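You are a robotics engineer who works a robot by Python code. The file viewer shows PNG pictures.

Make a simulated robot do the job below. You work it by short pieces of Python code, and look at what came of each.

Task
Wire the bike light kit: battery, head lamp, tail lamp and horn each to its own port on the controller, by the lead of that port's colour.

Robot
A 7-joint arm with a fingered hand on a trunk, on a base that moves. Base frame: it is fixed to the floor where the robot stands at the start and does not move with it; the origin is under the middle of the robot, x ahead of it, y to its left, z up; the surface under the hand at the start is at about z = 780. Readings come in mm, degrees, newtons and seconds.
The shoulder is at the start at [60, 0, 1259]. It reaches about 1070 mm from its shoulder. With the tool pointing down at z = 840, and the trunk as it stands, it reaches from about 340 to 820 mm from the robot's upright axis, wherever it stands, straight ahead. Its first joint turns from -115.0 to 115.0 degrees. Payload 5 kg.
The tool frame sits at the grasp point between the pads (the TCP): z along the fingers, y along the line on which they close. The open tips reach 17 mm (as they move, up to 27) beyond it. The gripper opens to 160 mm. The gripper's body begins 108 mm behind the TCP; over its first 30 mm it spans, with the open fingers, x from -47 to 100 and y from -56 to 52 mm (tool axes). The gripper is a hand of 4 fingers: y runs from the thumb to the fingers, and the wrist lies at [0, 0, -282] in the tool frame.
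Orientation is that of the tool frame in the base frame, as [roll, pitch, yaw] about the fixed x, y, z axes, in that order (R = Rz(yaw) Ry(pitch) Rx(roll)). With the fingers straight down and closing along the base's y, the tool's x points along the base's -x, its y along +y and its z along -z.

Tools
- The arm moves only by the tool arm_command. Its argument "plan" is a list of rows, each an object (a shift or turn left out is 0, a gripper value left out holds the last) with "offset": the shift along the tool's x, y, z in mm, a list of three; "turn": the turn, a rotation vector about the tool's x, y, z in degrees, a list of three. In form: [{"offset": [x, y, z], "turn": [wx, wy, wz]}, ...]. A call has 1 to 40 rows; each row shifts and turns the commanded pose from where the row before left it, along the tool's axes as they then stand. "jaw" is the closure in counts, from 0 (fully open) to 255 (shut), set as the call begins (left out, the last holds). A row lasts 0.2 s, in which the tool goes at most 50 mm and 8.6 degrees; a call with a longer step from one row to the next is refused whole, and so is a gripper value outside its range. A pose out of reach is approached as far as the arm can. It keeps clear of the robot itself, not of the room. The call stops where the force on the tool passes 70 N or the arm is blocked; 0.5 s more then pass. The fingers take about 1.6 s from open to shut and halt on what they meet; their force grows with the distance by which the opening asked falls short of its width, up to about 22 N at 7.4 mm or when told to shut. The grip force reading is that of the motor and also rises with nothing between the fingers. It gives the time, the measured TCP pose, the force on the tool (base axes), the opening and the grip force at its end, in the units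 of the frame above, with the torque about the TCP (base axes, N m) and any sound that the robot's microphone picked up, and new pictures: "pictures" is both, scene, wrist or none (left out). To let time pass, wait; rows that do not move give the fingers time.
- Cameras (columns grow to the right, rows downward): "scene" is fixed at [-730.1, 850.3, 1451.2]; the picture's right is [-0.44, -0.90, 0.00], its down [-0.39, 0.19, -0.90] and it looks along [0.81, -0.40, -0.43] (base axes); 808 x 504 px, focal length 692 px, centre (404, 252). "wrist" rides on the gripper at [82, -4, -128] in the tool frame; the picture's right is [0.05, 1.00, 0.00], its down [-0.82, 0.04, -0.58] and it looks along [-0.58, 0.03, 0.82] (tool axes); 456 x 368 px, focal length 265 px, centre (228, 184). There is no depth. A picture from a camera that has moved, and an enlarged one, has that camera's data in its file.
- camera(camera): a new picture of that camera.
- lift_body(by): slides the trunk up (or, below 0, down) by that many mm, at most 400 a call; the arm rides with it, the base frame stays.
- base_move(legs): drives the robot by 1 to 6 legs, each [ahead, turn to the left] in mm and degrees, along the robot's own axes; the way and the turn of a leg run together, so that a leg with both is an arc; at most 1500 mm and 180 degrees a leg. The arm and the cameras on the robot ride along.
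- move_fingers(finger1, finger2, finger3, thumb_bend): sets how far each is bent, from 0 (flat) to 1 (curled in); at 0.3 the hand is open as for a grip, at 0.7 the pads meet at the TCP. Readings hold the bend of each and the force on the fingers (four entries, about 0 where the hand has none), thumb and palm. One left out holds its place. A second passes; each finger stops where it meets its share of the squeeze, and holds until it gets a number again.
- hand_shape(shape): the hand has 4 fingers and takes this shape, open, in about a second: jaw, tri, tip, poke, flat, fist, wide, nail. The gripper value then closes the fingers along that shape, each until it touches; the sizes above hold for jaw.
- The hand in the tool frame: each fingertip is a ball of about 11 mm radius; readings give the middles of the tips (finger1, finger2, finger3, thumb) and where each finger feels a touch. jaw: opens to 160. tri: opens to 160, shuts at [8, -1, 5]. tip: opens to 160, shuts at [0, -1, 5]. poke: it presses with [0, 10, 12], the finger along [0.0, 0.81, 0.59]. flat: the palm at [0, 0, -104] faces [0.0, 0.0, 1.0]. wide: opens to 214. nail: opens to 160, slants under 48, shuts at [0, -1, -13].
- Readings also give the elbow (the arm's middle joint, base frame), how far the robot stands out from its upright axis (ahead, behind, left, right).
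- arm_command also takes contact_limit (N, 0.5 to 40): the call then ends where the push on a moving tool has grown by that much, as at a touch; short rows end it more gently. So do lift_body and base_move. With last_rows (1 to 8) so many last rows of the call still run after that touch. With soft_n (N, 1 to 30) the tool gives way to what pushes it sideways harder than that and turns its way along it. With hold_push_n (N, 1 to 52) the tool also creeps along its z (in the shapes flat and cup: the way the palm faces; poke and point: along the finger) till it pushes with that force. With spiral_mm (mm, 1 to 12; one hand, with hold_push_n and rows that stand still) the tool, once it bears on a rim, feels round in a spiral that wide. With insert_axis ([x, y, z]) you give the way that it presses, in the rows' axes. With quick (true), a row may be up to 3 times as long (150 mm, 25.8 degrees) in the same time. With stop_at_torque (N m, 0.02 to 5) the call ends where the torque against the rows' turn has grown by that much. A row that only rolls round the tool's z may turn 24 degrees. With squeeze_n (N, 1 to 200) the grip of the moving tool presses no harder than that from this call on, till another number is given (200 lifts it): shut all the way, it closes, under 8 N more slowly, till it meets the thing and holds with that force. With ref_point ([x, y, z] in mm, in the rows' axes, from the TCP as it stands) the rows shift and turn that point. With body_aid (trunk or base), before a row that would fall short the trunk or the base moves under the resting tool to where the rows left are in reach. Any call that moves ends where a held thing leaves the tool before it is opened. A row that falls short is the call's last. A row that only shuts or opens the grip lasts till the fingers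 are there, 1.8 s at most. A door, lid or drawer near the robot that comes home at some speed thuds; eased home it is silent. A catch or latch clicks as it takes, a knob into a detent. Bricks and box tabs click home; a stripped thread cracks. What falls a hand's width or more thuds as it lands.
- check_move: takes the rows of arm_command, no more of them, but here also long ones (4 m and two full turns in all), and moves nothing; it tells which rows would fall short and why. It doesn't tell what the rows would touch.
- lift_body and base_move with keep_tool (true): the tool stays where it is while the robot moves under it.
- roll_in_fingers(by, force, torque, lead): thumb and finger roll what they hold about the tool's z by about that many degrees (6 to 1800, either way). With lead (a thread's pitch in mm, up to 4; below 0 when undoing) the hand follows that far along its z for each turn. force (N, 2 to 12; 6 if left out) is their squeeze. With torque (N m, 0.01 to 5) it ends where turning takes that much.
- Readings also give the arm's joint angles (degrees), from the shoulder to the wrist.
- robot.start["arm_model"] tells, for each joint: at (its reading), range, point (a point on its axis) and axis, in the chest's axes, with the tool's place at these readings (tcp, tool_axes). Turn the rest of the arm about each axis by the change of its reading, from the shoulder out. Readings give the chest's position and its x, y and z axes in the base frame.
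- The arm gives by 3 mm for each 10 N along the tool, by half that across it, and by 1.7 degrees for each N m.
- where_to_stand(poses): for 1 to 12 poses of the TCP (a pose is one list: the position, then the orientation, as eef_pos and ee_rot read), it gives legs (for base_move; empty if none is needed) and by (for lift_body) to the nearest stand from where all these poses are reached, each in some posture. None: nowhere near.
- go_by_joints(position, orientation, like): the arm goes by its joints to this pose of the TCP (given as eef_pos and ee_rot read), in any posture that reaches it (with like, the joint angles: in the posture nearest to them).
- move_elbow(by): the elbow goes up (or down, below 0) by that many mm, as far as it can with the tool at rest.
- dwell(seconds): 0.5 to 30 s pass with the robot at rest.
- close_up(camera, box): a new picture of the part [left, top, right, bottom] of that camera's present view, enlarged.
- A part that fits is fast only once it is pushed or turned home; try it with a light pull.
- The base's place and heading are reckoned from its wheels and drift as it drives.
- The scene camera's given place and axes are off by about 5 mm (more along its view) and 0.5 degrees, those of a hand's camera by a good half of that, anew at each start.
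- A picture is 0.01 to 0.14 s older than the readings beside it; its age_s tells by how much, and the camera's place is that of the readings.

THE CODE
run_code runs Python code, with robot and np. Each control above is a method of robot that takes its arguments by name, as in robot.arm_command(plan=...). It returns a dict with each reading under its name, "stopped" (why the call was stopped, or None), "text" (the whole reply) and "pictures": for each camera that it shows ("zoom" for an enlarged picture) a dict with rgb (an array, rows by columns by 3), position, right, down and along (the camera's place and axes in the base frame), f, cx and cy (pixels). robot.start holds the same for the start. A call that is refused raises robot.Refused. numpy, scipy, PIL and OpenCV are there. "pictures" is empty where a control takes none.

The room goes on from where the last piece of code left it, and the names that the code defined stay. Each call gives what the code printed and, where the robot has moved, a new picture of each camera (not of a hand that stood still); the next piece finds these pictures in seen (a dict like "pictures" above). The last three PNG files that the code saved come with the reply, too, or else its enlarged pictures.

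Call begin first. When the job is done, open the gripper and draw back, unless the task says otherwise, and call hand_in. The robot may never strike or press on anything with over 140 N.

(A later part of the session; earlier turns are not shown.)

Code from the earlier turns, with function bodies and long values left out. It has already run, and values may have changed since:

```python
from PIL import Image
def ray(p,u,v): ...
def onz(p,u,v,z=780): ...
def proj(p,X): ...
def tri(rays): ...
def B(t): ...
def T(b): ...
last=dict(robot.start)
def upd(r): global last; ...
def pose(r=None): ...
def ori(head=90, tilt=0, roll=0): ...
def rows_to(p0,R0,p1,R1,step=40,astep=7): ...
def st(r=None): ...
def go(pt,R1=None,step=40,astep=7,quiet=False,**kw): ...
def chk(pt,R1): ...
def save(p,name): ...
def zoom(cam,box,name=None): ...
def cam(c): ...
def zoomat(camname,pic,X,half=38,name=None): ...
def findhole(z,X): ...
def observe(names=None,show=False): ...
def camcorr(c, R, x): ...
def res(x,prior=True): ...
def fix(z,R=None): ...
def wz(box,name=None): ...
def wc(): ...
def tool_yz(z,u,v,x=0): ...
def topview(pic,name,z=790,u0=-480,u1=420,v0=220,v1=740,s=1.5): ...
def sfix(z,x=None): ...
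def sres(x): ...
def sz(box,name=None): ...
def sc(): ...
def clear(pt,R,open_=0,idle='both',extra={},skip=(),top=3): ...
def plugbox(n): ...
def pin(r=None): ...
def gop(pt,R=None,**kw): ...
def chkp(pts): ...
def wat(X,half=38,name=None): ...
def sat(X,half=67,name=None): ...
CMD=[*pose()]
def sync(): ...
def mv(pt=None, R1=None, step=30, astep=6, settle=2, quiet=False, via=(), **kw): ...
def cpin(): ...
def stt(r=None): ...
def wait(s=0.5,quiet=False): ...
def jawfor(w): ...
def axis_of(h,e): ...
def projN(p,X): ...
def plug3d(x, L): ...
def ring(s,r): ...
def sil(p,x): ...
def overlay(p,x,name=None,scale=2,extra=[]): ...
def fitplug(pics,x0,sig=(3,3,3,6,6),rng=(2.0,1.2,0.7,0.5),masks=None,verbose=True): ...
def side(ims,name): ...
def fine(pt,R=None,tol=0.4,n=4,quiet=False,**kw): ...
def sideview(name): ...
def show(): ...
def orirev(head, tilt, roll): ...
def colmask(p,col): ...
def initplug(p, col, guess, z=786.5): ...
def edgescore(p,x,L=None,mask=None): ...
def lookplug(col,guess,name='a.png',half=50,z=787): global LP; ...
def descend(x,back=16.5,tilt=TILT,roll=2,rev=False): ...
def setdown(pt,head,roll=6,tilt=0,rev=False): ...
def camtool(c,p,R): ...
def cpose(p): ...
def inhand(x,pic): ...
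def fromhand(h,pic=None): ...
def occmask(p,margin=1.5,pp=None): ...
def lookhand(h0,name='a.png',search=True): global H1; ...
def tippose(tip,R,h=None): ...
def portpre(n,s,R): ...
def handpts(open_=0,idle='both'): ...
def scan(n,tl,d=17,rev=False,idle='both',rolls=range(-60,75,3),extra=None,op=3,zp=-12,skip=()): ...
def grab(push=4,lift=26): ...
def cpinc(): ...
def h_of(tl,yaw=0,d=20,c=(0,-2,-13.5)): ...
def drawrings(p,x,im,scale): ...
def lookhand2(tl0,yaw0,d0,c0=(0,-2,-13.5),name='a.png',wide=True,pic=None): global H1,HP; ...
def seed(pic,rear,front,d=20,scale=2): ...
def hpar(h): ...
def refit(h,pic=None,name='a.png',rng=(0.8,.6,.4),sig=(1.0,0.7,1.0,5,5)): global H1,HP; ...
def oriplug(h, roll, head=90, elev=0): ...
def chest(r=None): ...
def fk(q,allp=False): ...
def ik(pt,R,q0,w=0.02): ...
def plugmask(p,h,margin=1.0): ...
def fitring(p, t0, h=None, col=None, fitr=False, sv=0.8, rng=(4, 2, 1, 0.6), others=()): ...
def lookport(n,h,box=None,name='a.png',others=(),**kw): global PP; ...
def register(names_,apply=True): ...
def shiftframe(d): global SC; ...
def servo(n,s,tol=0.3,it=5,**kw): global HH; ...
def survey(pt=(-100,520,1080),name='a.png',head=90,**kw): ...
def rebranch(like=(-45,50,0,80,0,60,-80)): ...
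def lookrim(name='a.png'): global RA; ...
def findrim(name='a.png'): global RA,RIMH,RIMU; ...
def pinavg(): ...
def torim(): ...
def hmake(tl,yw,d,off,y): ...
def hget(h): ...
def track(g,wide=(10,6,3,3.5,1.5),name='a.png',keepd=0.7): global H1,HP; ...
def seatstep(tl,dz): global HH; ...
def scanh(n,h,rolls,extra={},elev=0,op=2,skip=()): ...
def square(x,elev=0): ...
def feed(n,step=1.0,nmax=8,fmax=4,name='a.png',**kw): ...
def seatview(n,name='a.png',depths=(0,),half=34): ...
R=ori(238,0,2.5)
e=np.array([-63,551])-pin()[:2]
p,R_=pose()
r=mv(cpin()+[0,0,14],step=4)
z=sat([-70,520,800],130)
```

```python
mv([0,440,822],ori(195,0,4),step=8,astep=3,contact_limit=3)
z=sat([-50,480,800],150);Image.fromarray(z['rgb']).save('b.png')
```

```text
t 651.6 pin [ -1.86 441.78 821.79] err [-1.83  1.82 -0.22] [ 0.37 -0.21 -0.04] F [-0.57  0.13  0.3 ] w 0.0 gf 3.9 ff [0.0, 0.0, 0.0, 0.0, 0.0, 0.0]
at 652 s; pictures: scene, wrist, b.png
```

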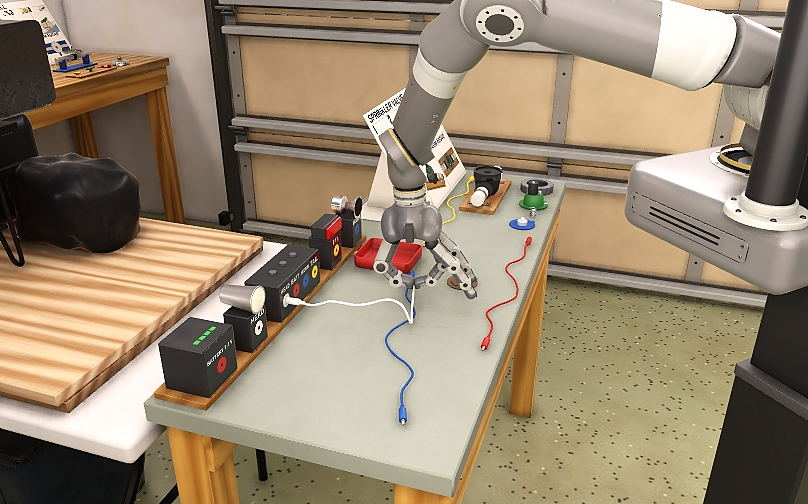

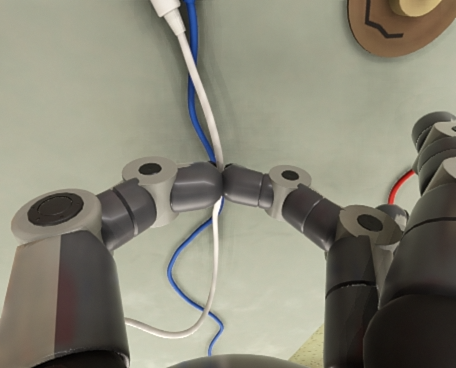

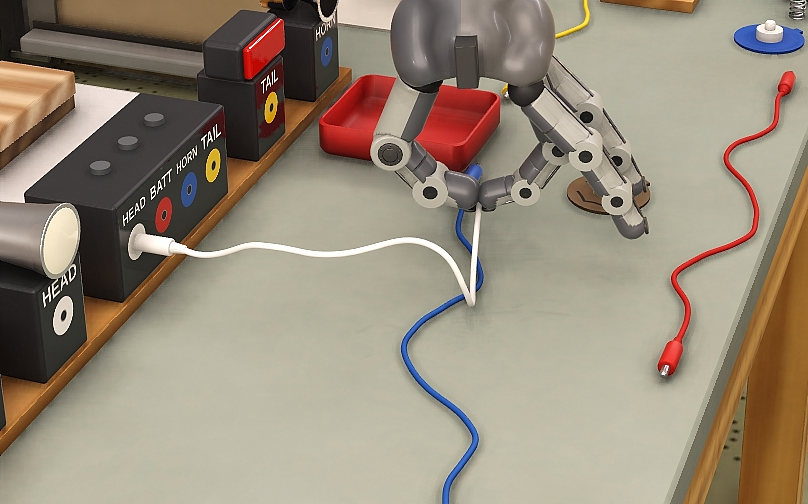

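```python
mv([-85,352,818],ori(190,0,4),via=[([-45,385,822],ori(192,0,4))],step=8,astep=3,contact_limit=3)
z=sat([-70,440,800],170);Image.fromarray(z['rgb']).save('b.png')
print(last['joint angles'])
```

```text
t 657.4 pin [-85.82 352.93 817.67] err [-0.78  0.92 -0.32] [-0.05 -0.31  0.16] F [-0.29  0.42 -0.3 ] w 0.0 gf 3.4 ff [0.1, 0.0, 0.0, 0.1, 0.0, 0.1]  
[-77.1, 62.6, -38.5, 113.1, 57.3, 42.4, 105.4]
at 658 s; pictures: scene, wrist, b.png
```

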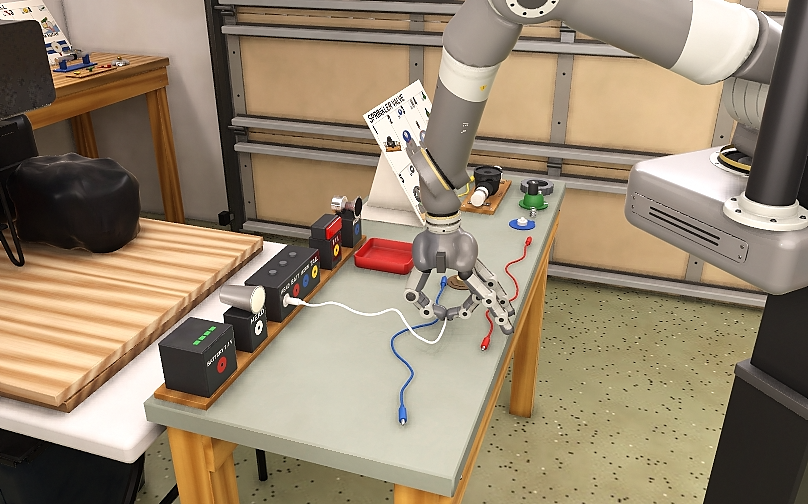

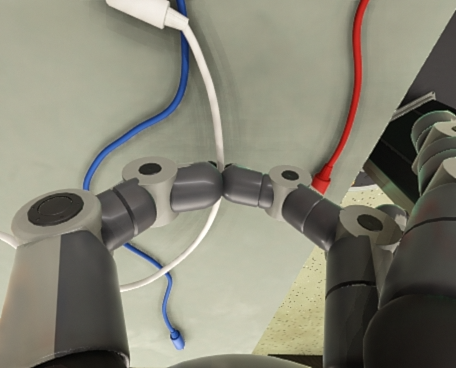

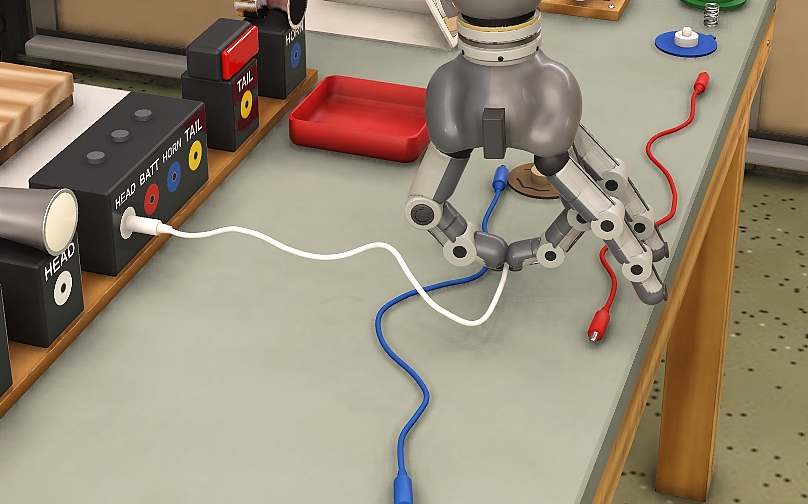

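```python
mv([-85,360,875],step=8,contact_limit=3)
z=sat([-50,400,800],150);Image.fromarray(z['rgb']).save('b.png')
A=wc();topview(A,'a.png',z=783,u0=-350,u1=150,v0=230,v1=560,s=2)
```

```text
t 660.7 pin [-84.85 361.64 874.17] err [ 0.18  1.63 -0.82] [-0.06 -0.21  0.16] F [ 0.13  1.27 -0.5 ] w 0.0 gf 4.1 ff [0.1, 0.0, 0.0, 0.1, 0.1, 0.1]
at 661 s; pictures: scene, wrist, b.png, a.png
```

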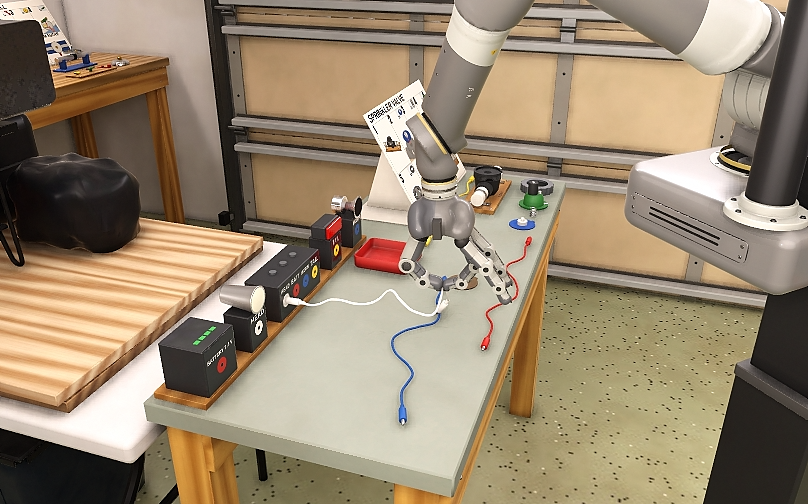

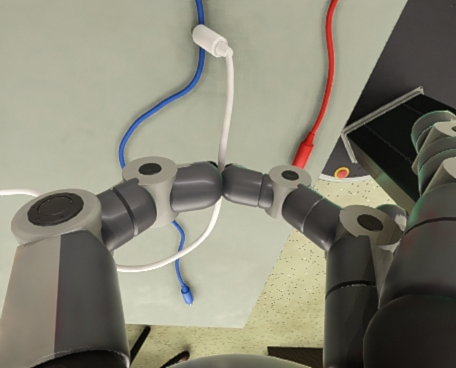

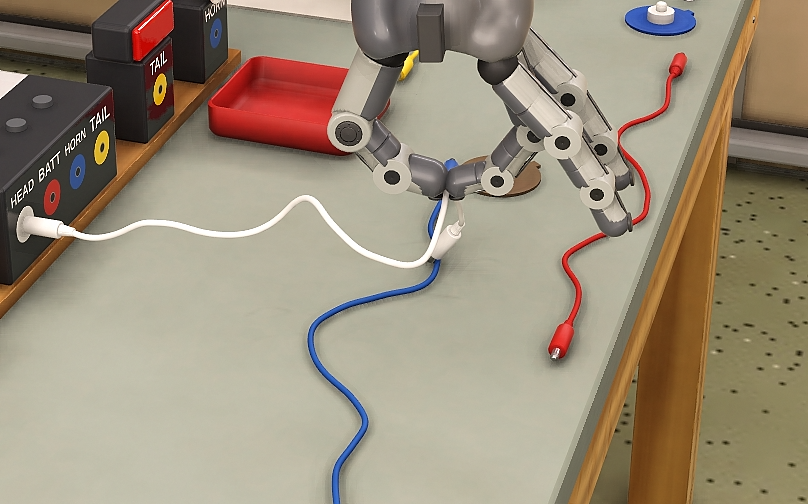

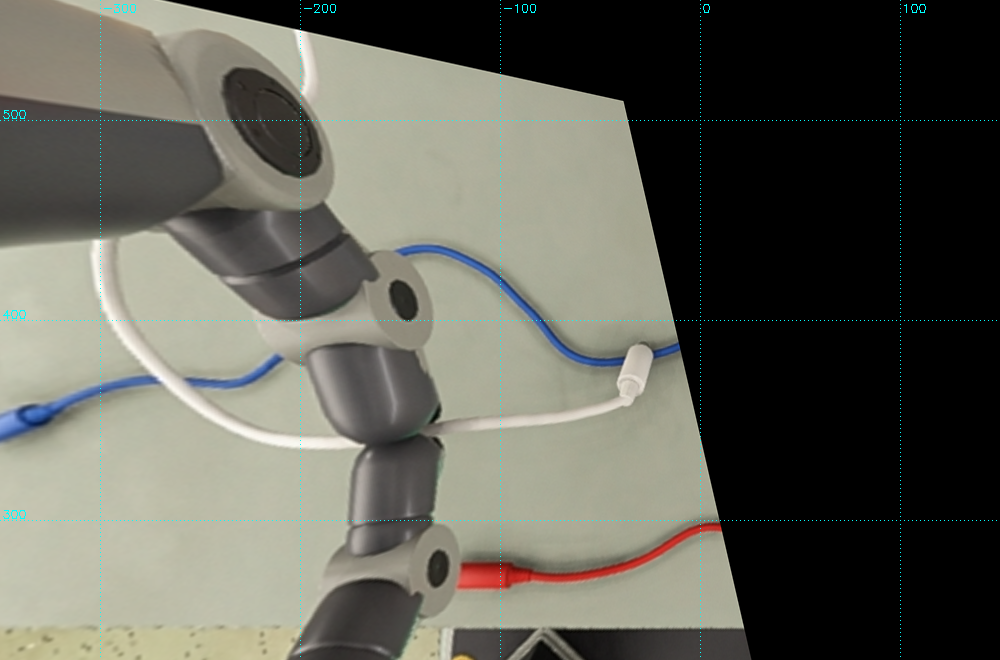

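```python
mv([-45,338,895],ori(183,0,5),via=[([-85,355,895],None)],step=8,quiet=True)
wait(1.0,True)
mv([-55,338,845],step=6,quiet=True)
mv([-90,336,802],step=5,contact_limit=3)
z=sat([-50,380,800],130);Image.fromarray(z['rgb']).save('b.png')
```

```text
t 669.8 pin [-92.71 338.76 800.85] err [-2.67  2.77 -1.16] [ 0.12 -0.29  0.16] F [ 0.64 -0.2   0.  ] w 0.0 gf 3.9 ff [0.0, 0.1, 0.0, 0.0, 0.1, 0.0]
at 670 s; pictures: scene, wrist, b.png
```

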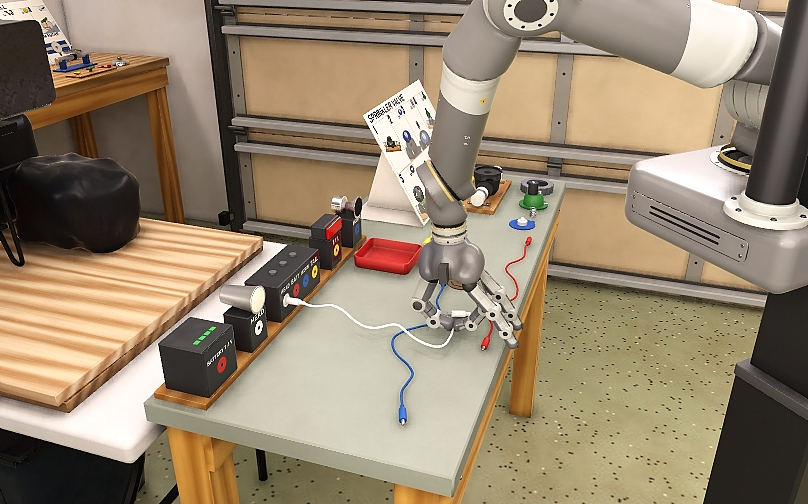

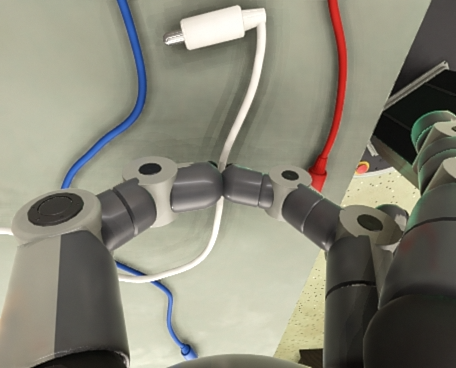

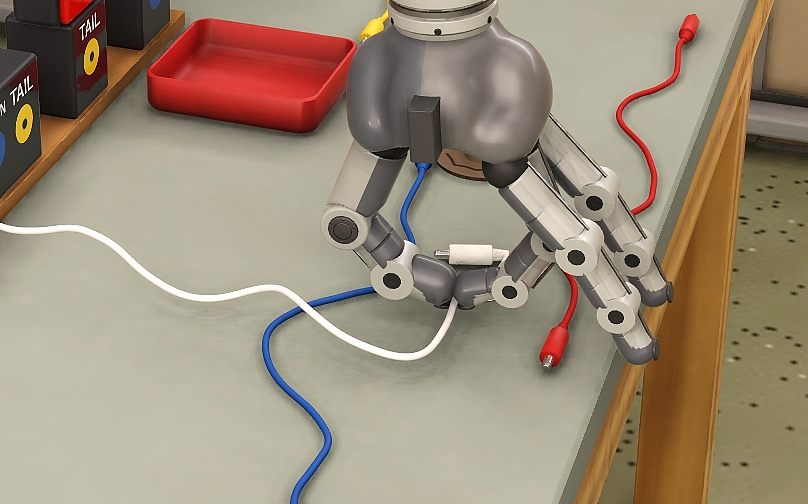

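```python
mv([-145,340,802],step=5,contact_limit=3)
z=sat([-90,380,800],130);Image.fromarray(z['rgb']).save('b.png')
```

```text
t 672.8 pin [-146.91  341.93  799.95] err [-1.87  1.97 -2.06] [ 0.32 -0.28  0.26] F [-0.15  0.85  0.4 ] w 0.0 gf 4.3 ff [0.1, 0.0, 0.0, 0.1, 0.0, 0.0]
at 673 s; pictures: scene, wrist, b.png
```

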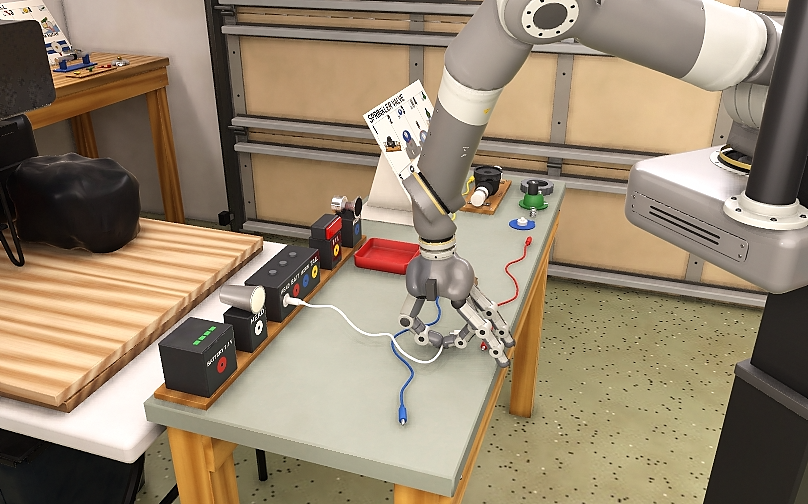

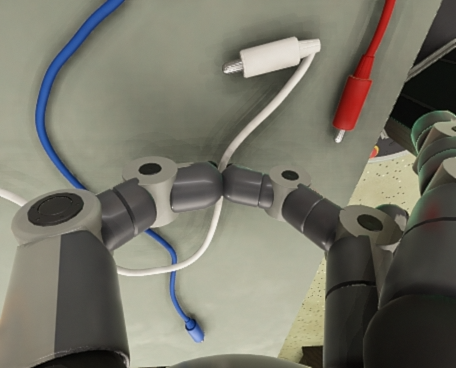

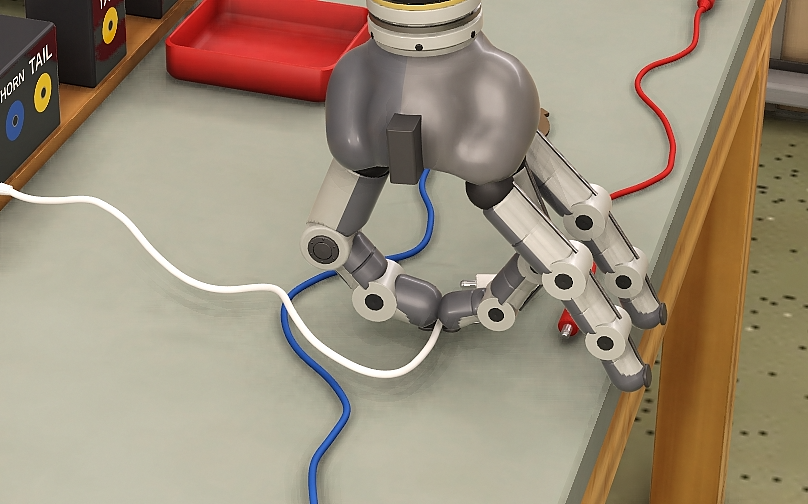

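```python
mv([-15,350,905],via=[([-140,345,905],None)],step=10,quiet=True)
wait(1.5,True)
mv([-30,350,882],step=4,quiet=True)
mv([-62,348,866],step=4)
z=sat([-30,360,810],100);Image.fromarray(z['rgb']).save('b.png')
```

```text
t 684.5 pin [-63.47 347.93 865.35] err [-1.42 -0.05 -0.66] [ 0.12 -0.29  0.16] F [ 0.35  0.5  -0.3 ] w 0.0 gf 4.2 ff [0.0, 0.0, 0.0, 0.0, 0.1, 0.1]
at 685 s; pictures: scene, wrist, b.png
```

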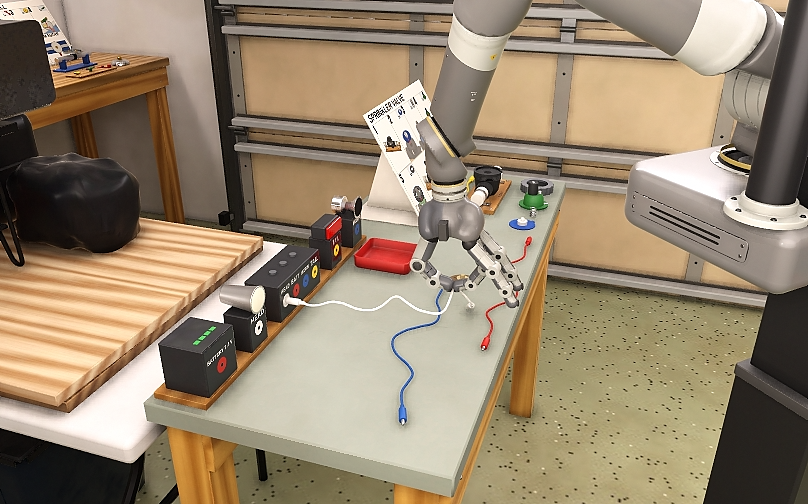

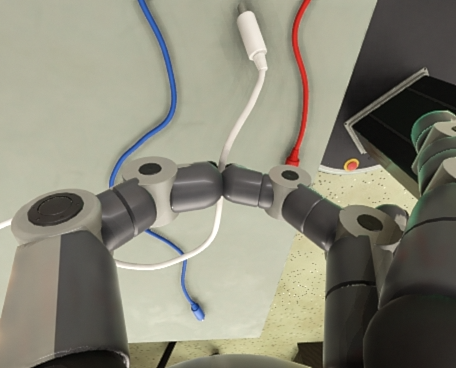

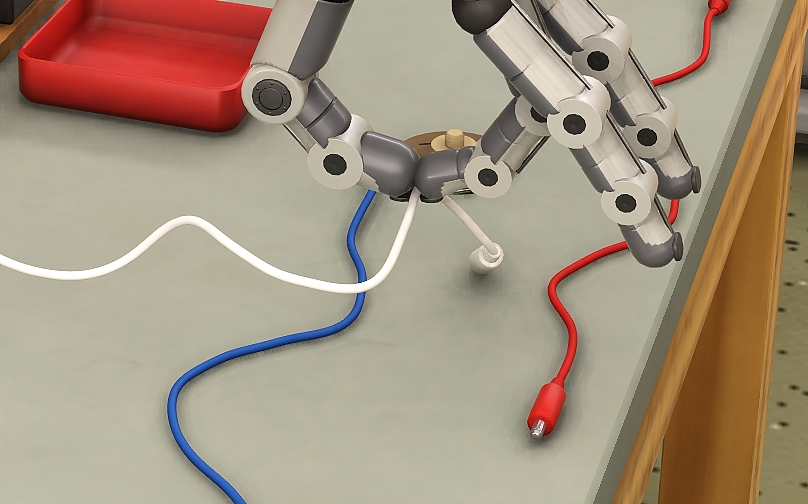

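```python
mv([-125,356,800],via=[([-92,352,840],None)],step=4,contact_limit=3)
mv(jaw=jawfor(26),settle=6,quiet=True)
mv(cpin()+[0,0,110],step=10)
A=survey((-80,400,1080),head=180,u0=-440,u1=380,v0=220,v1=700,s=1.5)
print(last['joint angles'])
```

```text
t 690.0 pin [-125.75  358.88  798.95] err [-0.71  2.9  -1.06] [ 0.12 -0.29  0.16] F [0.56 0.29 0.8 ] w 0.0 gf 4.1 ff [0.0, 0.1, 0.0, 0.0, 0.0, 0.1]  
t 695.3 pin [-127.36  357.66  909.55] err [-2.32  1.68 -0.46] [ 0.12 -0.29  0.16] F [ 0.5  -0.21  0.6 ] w 24.4 gf 0.1 ff [0.1, 0.0, 0.0, 0.0, 0.0, 0.1]  
[-107.0, 50.9, -72.8, 111.2, 18.0, 62.8, 139.8]
at 698 s; pictures: scene, wrist, a.png
```

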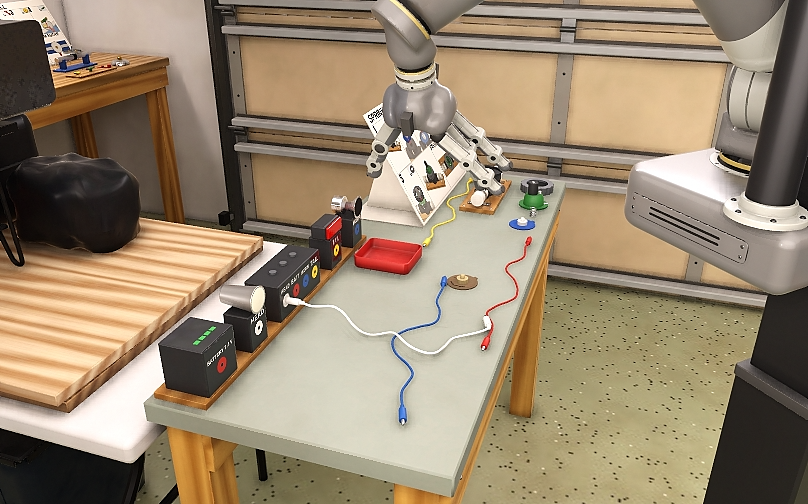

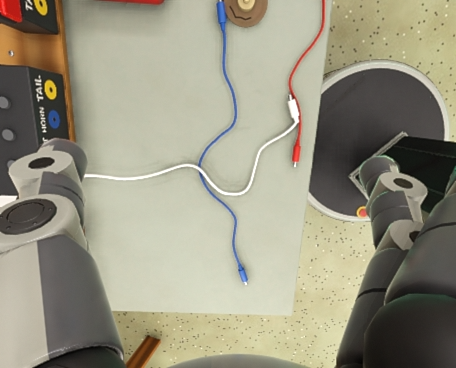

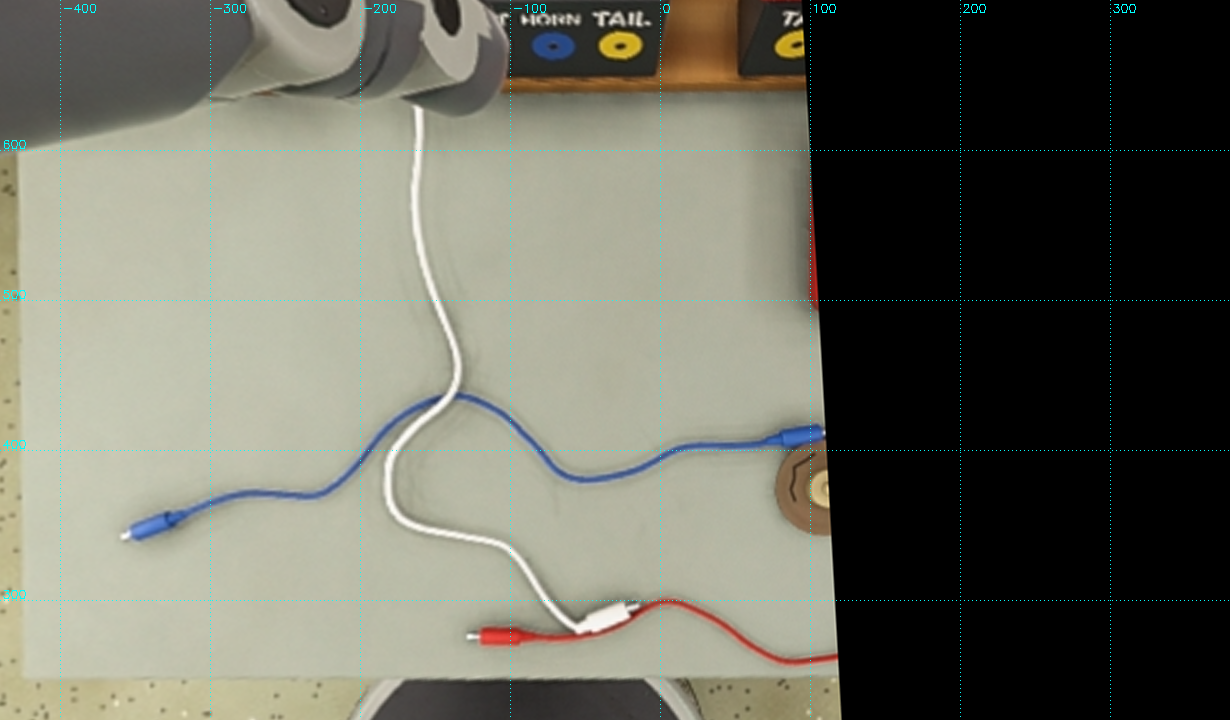

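```python
r=chkp([([-90,380,1000],ori(250,0,0)),([-92,330,900],ori(308,0,0)),([-92,327,790],ori(308,0,0)),([-150,420,800],ori(270,0,0))])
mv([-92,327,870],ori(308,0,3),via=[([-90,380,1000],ori(250,0,0)),([-92,335,920],ori(308,0,0))],astep=8,jaw=jawfor(24))
wait(0.5);A=wc();topview(A,'a.png',z=783,u0=-220,u1=40,v0=240,v1=460,s=4)
print(last['joint angles'])
```

```text
9 every row is in reach

t 702.8 pin [-92.65 330.24 867.91] err [-0.62  3.24 -2.09] [-0.03 -0.28 -0.04] F [-0.49 -0.36 -0.6 ] w 23.5 gf 0.0 ff [0.1, 0.0, 0.0, 0.0, 0.0, 0.1]  
t 703.3 pin [-93.01 330.31 867.71] err [-0.97  3.3  -2.29] [-0.03 -0.28 -0.04] F [ 0.57  0.01 -0.8 ] w 23.5 gf 0.0 ff [0.0, 0.1, 0.1, 0.0, 0.0, 0.0]  
[-56.1, 43.2, -11.9, 124.0, 21.6, 14.9, 26.8]
at 703 s; pictures: scene, wrist, a.png
```

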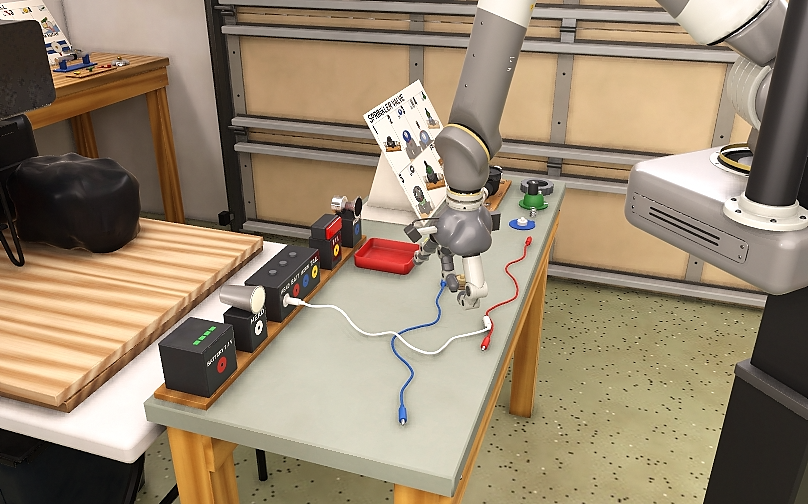

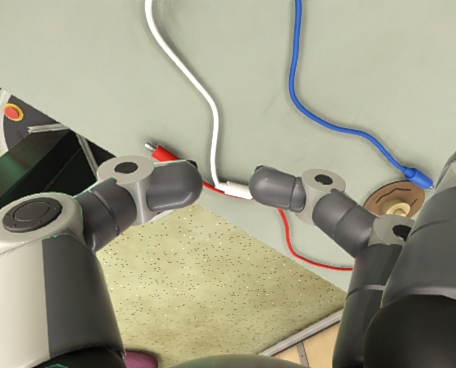

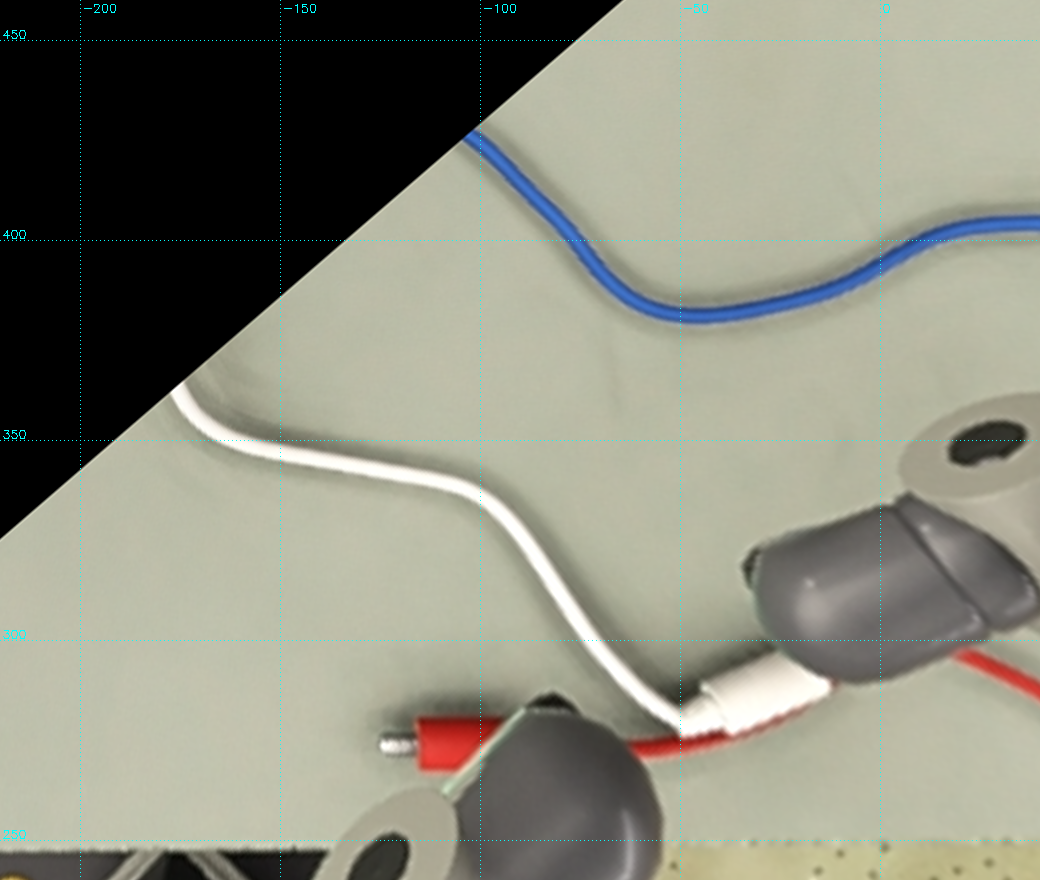

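```python
def scoop(uv,head,roll=4.5,lift=14):
    R=ori(head,0,roll)
    mv([uv[0],uv[1],812],R,step=12,contact_limit=4,quiet=True)
    e=np.array(uv)-pin()[:2]
    mv(cpin()+[e[0]*0.6,e[1]*0.6,797-pin()[2]],step=4,quiet=True)
    r=mv(cpin()+[0,0,-15],step=1.5,contact_limit=3.5,settle=0);show()
    r=upd(robot.arm_command(plan=[{}]*4,hold_push_n=3))
    r=upd(robot.arm_command(plan=[{}]*8,jaw=255,squeeze_n=4,hold_push_n=4));show()
    p,R_=pose();CMD[0]=p.copy()
    r=mv(cpin()+[0,0,lift],step=4);wait(0.5,True);show()
scoop([-91,327],305)
mv([-100,335,880],step=8)
z=sat([-90,340,820],110);Image.fromarray(z['rgb']).save('b.png')
```

```text
t 709.7 pin [-90.96 326.67 786.25] err [0. 0. 0.] [0. 0. 0.] F [-0.08  0.78  1.6 ] w 23.6 gf 0.1 ff [0.0, 0.0, 0.0, 0.1, 1.5, 0.0] STOP: stopped in row 9: the force on the tool changed by as much as was asked; the commanded pose now lies on the row's line, as far along as the tool got {'touch': [None, None, None, [-0.8, -25.2, -1.2]]}
nail [[30.3, 124.4, -13.4], [0.3, 21.9, -12.7], [-30.6, 125.1, -14.7], [-0.4, -23.5, -13.3]] w 23.6 gf 0.1 [0.0, 0.0, 0.0, 0.1, 1.5, 0.0] [None, None, None, [-0.8, -25.2, -1.2]]
nail [[29.6, 114.4, -4.8], [-0.4, 6.9, -11.3], [-30.5, 106.4, -1.6], [0.4, -11.6, -14.0]] w 0.0 gf 4.0 [0.0, 0.1, 0.1, 0.1, 2.5, 0.1] [None, None, None, [0.5, -12.9, -2.1]]
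t 714.9 pin [-88.29 327.4  798.15] err [ 2.82  0.32 -2.7 ] [ 0.06 -0.08 -0.  ] F [-0.64  0.06  0.  ] w 0.0 gf 3.8 ff [0.1, 0.0, 0.0, 0.0, 0.0, 0.0]  
nail [[29.6, 114.4, -4.8], [-0.4, 6.9, -11.3], [-30.0, 104.6, -0.7], [0.4, -11.6, -14.0]] w 0.0 gf 4.1 [0.0, 0.0, 0.0, 0.0, 0.0, 0.0] None
t 718.1 pin [-99.64 336.4  879.65] err [ 0.37  1.4  -0.35] [ 0.06 -0.08 -0.  ] F [-0.14  0.14 -1.3 ] w 0.0 gf 3.9 ff [0.1, 0.1, 0.1, 0.0, 0.0, 0.0]
at 719 s; pictures: scene, wrist, b.png
```

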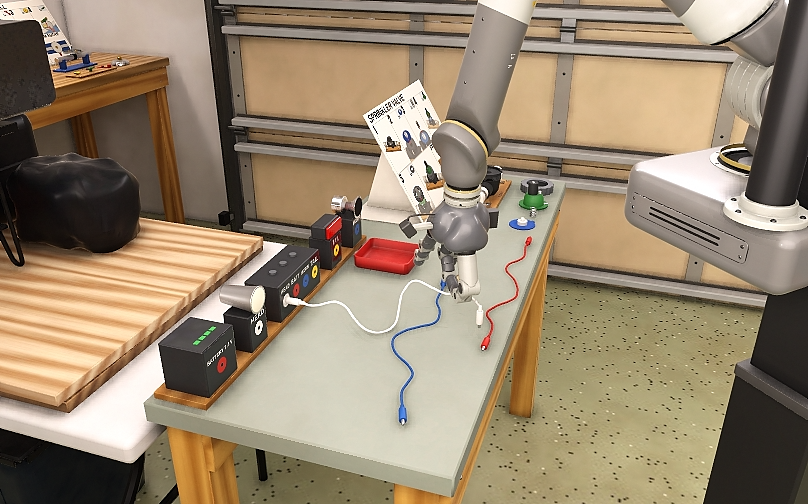

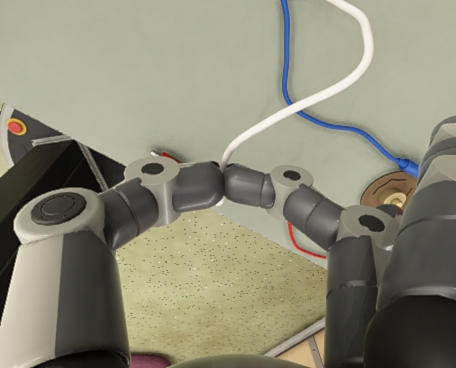

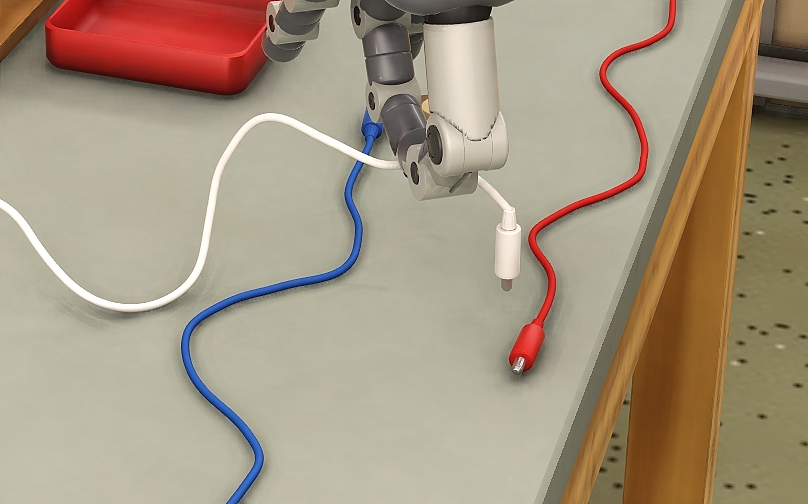

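```python
mv([-143,348,878],ori(277,0,4),step=6,astep=3,quiet=True)
wait(1,True)
mv([-144,354,856],step=3,quiet=True)
mv([-147,385,840],step=3)
z=sat([-130,370,820],120);Image.fromarray(z['rgb']).save('a.png')
mv([-150,422,802],via=[([-149,408,820],None)],step=3,contact_limit=3)
z=sat([-130,400,820],130);Image.fromarray(z['rgb']).save('b.png')
```

```text
t 728.0 pin [-146.69  386.4   838.37] err [ 0.35  1.39 -1.62] [-0.06 -0.31 -0.04] F [1.41 0.3  0.2 ] w 0.0 gf 3.9 ff [0.0, 0.0, 0.0, 0.0, 0.1, 0.0]  
t 732.4 pin [-150.44  423.06  800.27] err [-0.4   1.05 -1.72] [-0.06 -0.31 -0.04] F [-0.07  0.21 -0.2 ] w 0.0 gf 3.3 ff [0.1, 0.1, 0.1, 0.0, 0.1, 0.0]
at 733 s; pictures: scene, wrist, a.png, b.png
```

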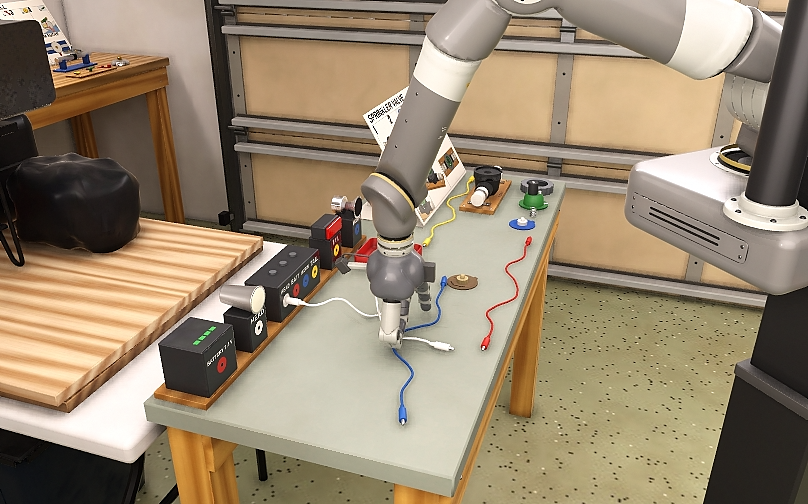

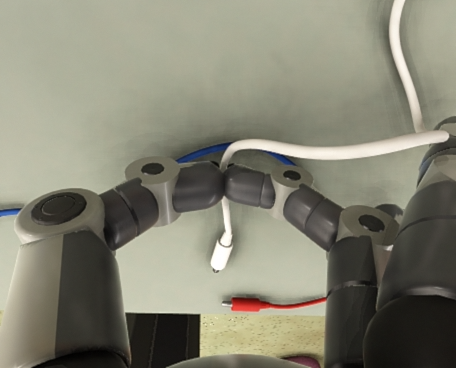

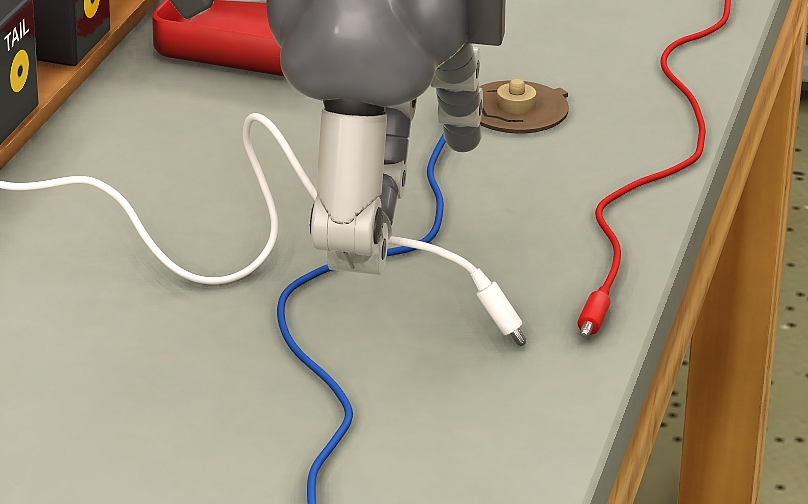

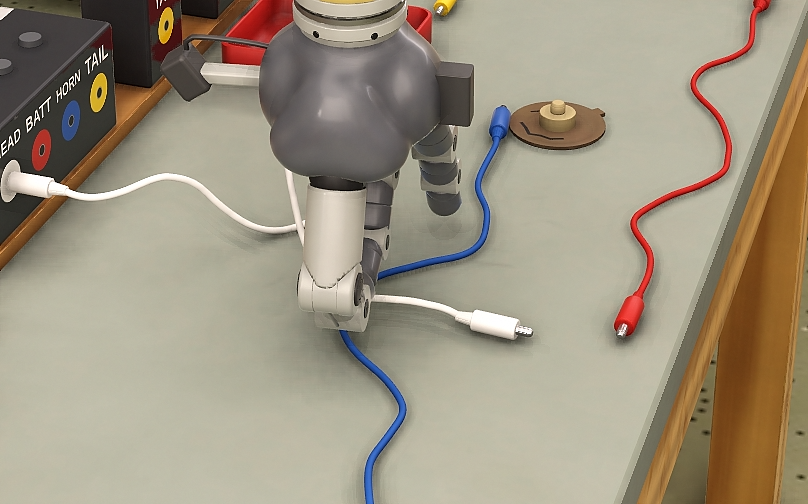

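```python
mv(cpin()+[0,0,-6],step=3,contact_limit=2,quiet=True)
mv(jaw=jawfor(24),settle=6,quiet=True)
mv(cpin()+[0,-10,95],step=8)
wait(0.5,True);A=wc();topview(A,'a.png',z=785,u0=-300,u1=40,v0=230,v1=520,s=3)
z=sat([-130,420,820],150);Image.fromarray(z['rgb']).save('b.png')
```

```text
t 739.3 pin [-148.84  413.67  890.17] err [ 1.19  1.66 -0.82] [-0.06 -0.31  0.06] F [-0.49 -0.22 -0.3 ] w 23.5 gf 0.0 ff [0.0, 0.0, 0.0, 0.1, 0.1, 0.1]
at 740 s; pictures: scene, wrist, a.png, b.png
```

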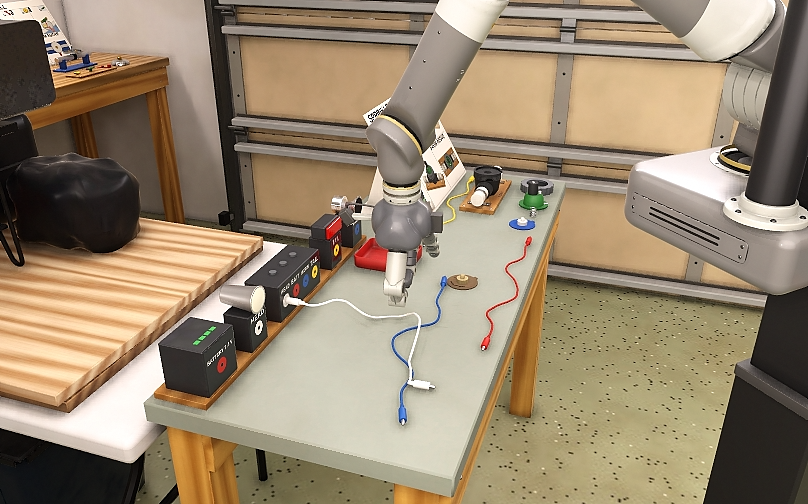

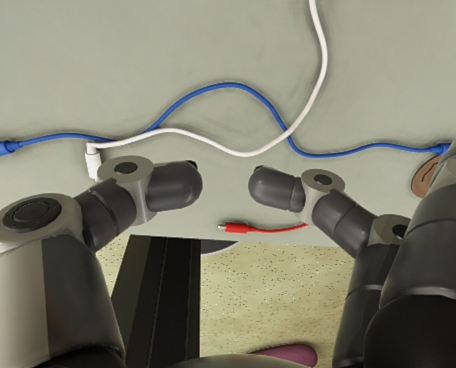

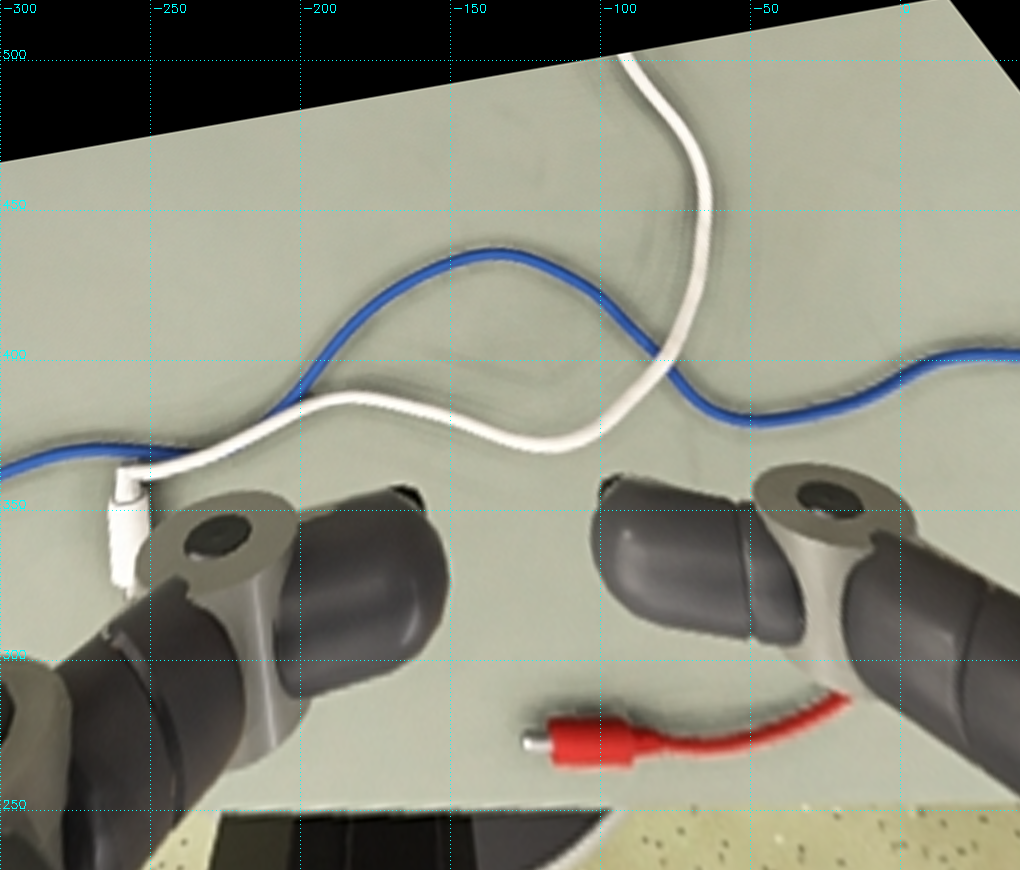

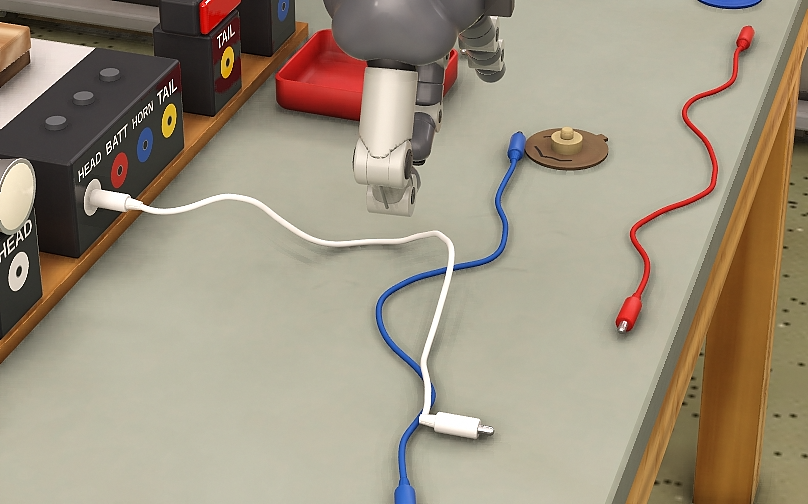

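```python
PIN=np.array([0,-1.5,-7.])
mv([-258,343,836],ori(271,0,0.5),via=[([-258,343,890],ori(271,0,0.5))],step=15,jaw=jawfor(24))
wait(0.5,True)
x=lookplug('w',[-258,338,271]);print(x)
```

```text
t 742.9 pin [-256.69  346.44  834.68] err [ 1.34  3.44 -1.31] [ 0.   -0.2  -0.14] F [-0.21 -0.36 -0.5 ] w 23.5 gf 0.1 ff [0.0, 0.0, 0.1, 0.0, 0.0, 0.1]  
init [-255.72  330.3   787.    269.      0.  ] (np.float64(6.988141295164724), array([-254.2 ,  331.78,  787.  ,  273.  ,    0.  ]))
fit [-254.14  331.66  786.57  272.51   -1.04] med resid mm [0.04]
[-254.14  331.66  786.57  272.51   -1.04]
at 743 s; pictures: scene, wrist, a.png
```

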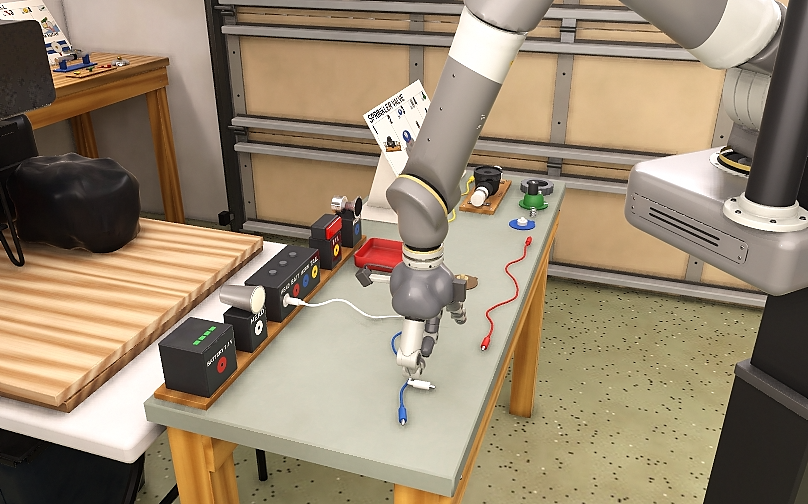

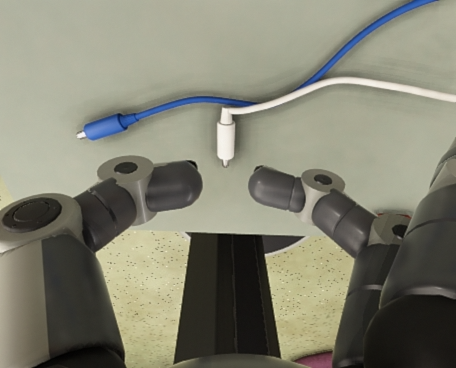

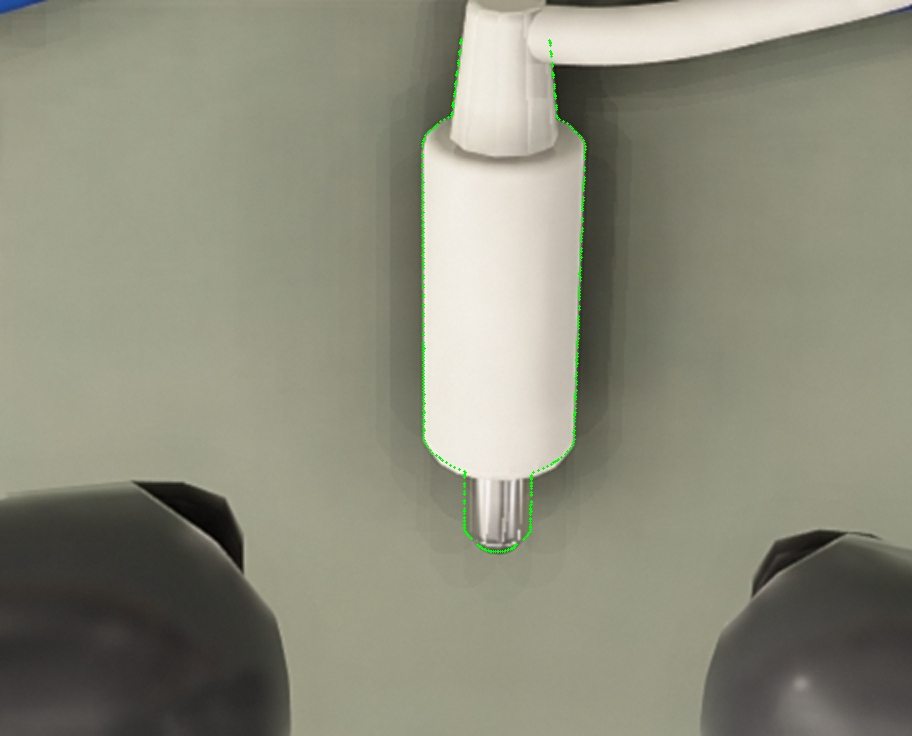

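```python
descend(x,back=17.5,tilt=0,roll=0.8)
z=wz([150,110,300,230]);Image.fromarray(z['rgb']).save('a.png')
```

```text
t 748.7 pin [-257.03  348.12  785.27] err [0. 0. 0.] [0. 0. 0.] F [-0.06 -0.64  0.8 ] w 23.8 gf 0.0 ff [0.0, 0.0, 0.1, 0.0, 1.5, 0.0] STOP: stopped in row 11: the force on the tool changed by as much as was asked; the commanded pose now lies on the row's line, as far along as the tool got {'touch': [None, None, None, [0.1, -24.7, -2.0]]}
off target [-2.2  -1.03]
nail [[30.0, 122.2, -12.4], [0.3, 22.3, -11.9], [-29.7, 124.6, -15.0], [-0.3, -24.7, -13.5]] w 23.8 gf 0.0 [0.0, 0.0, 0.1, 0.0, 1.5, 0.0] [None, None, None, [0.1, -24.7, -2.0]]
at 749 s; pictures: scene, wrist, a.png
```

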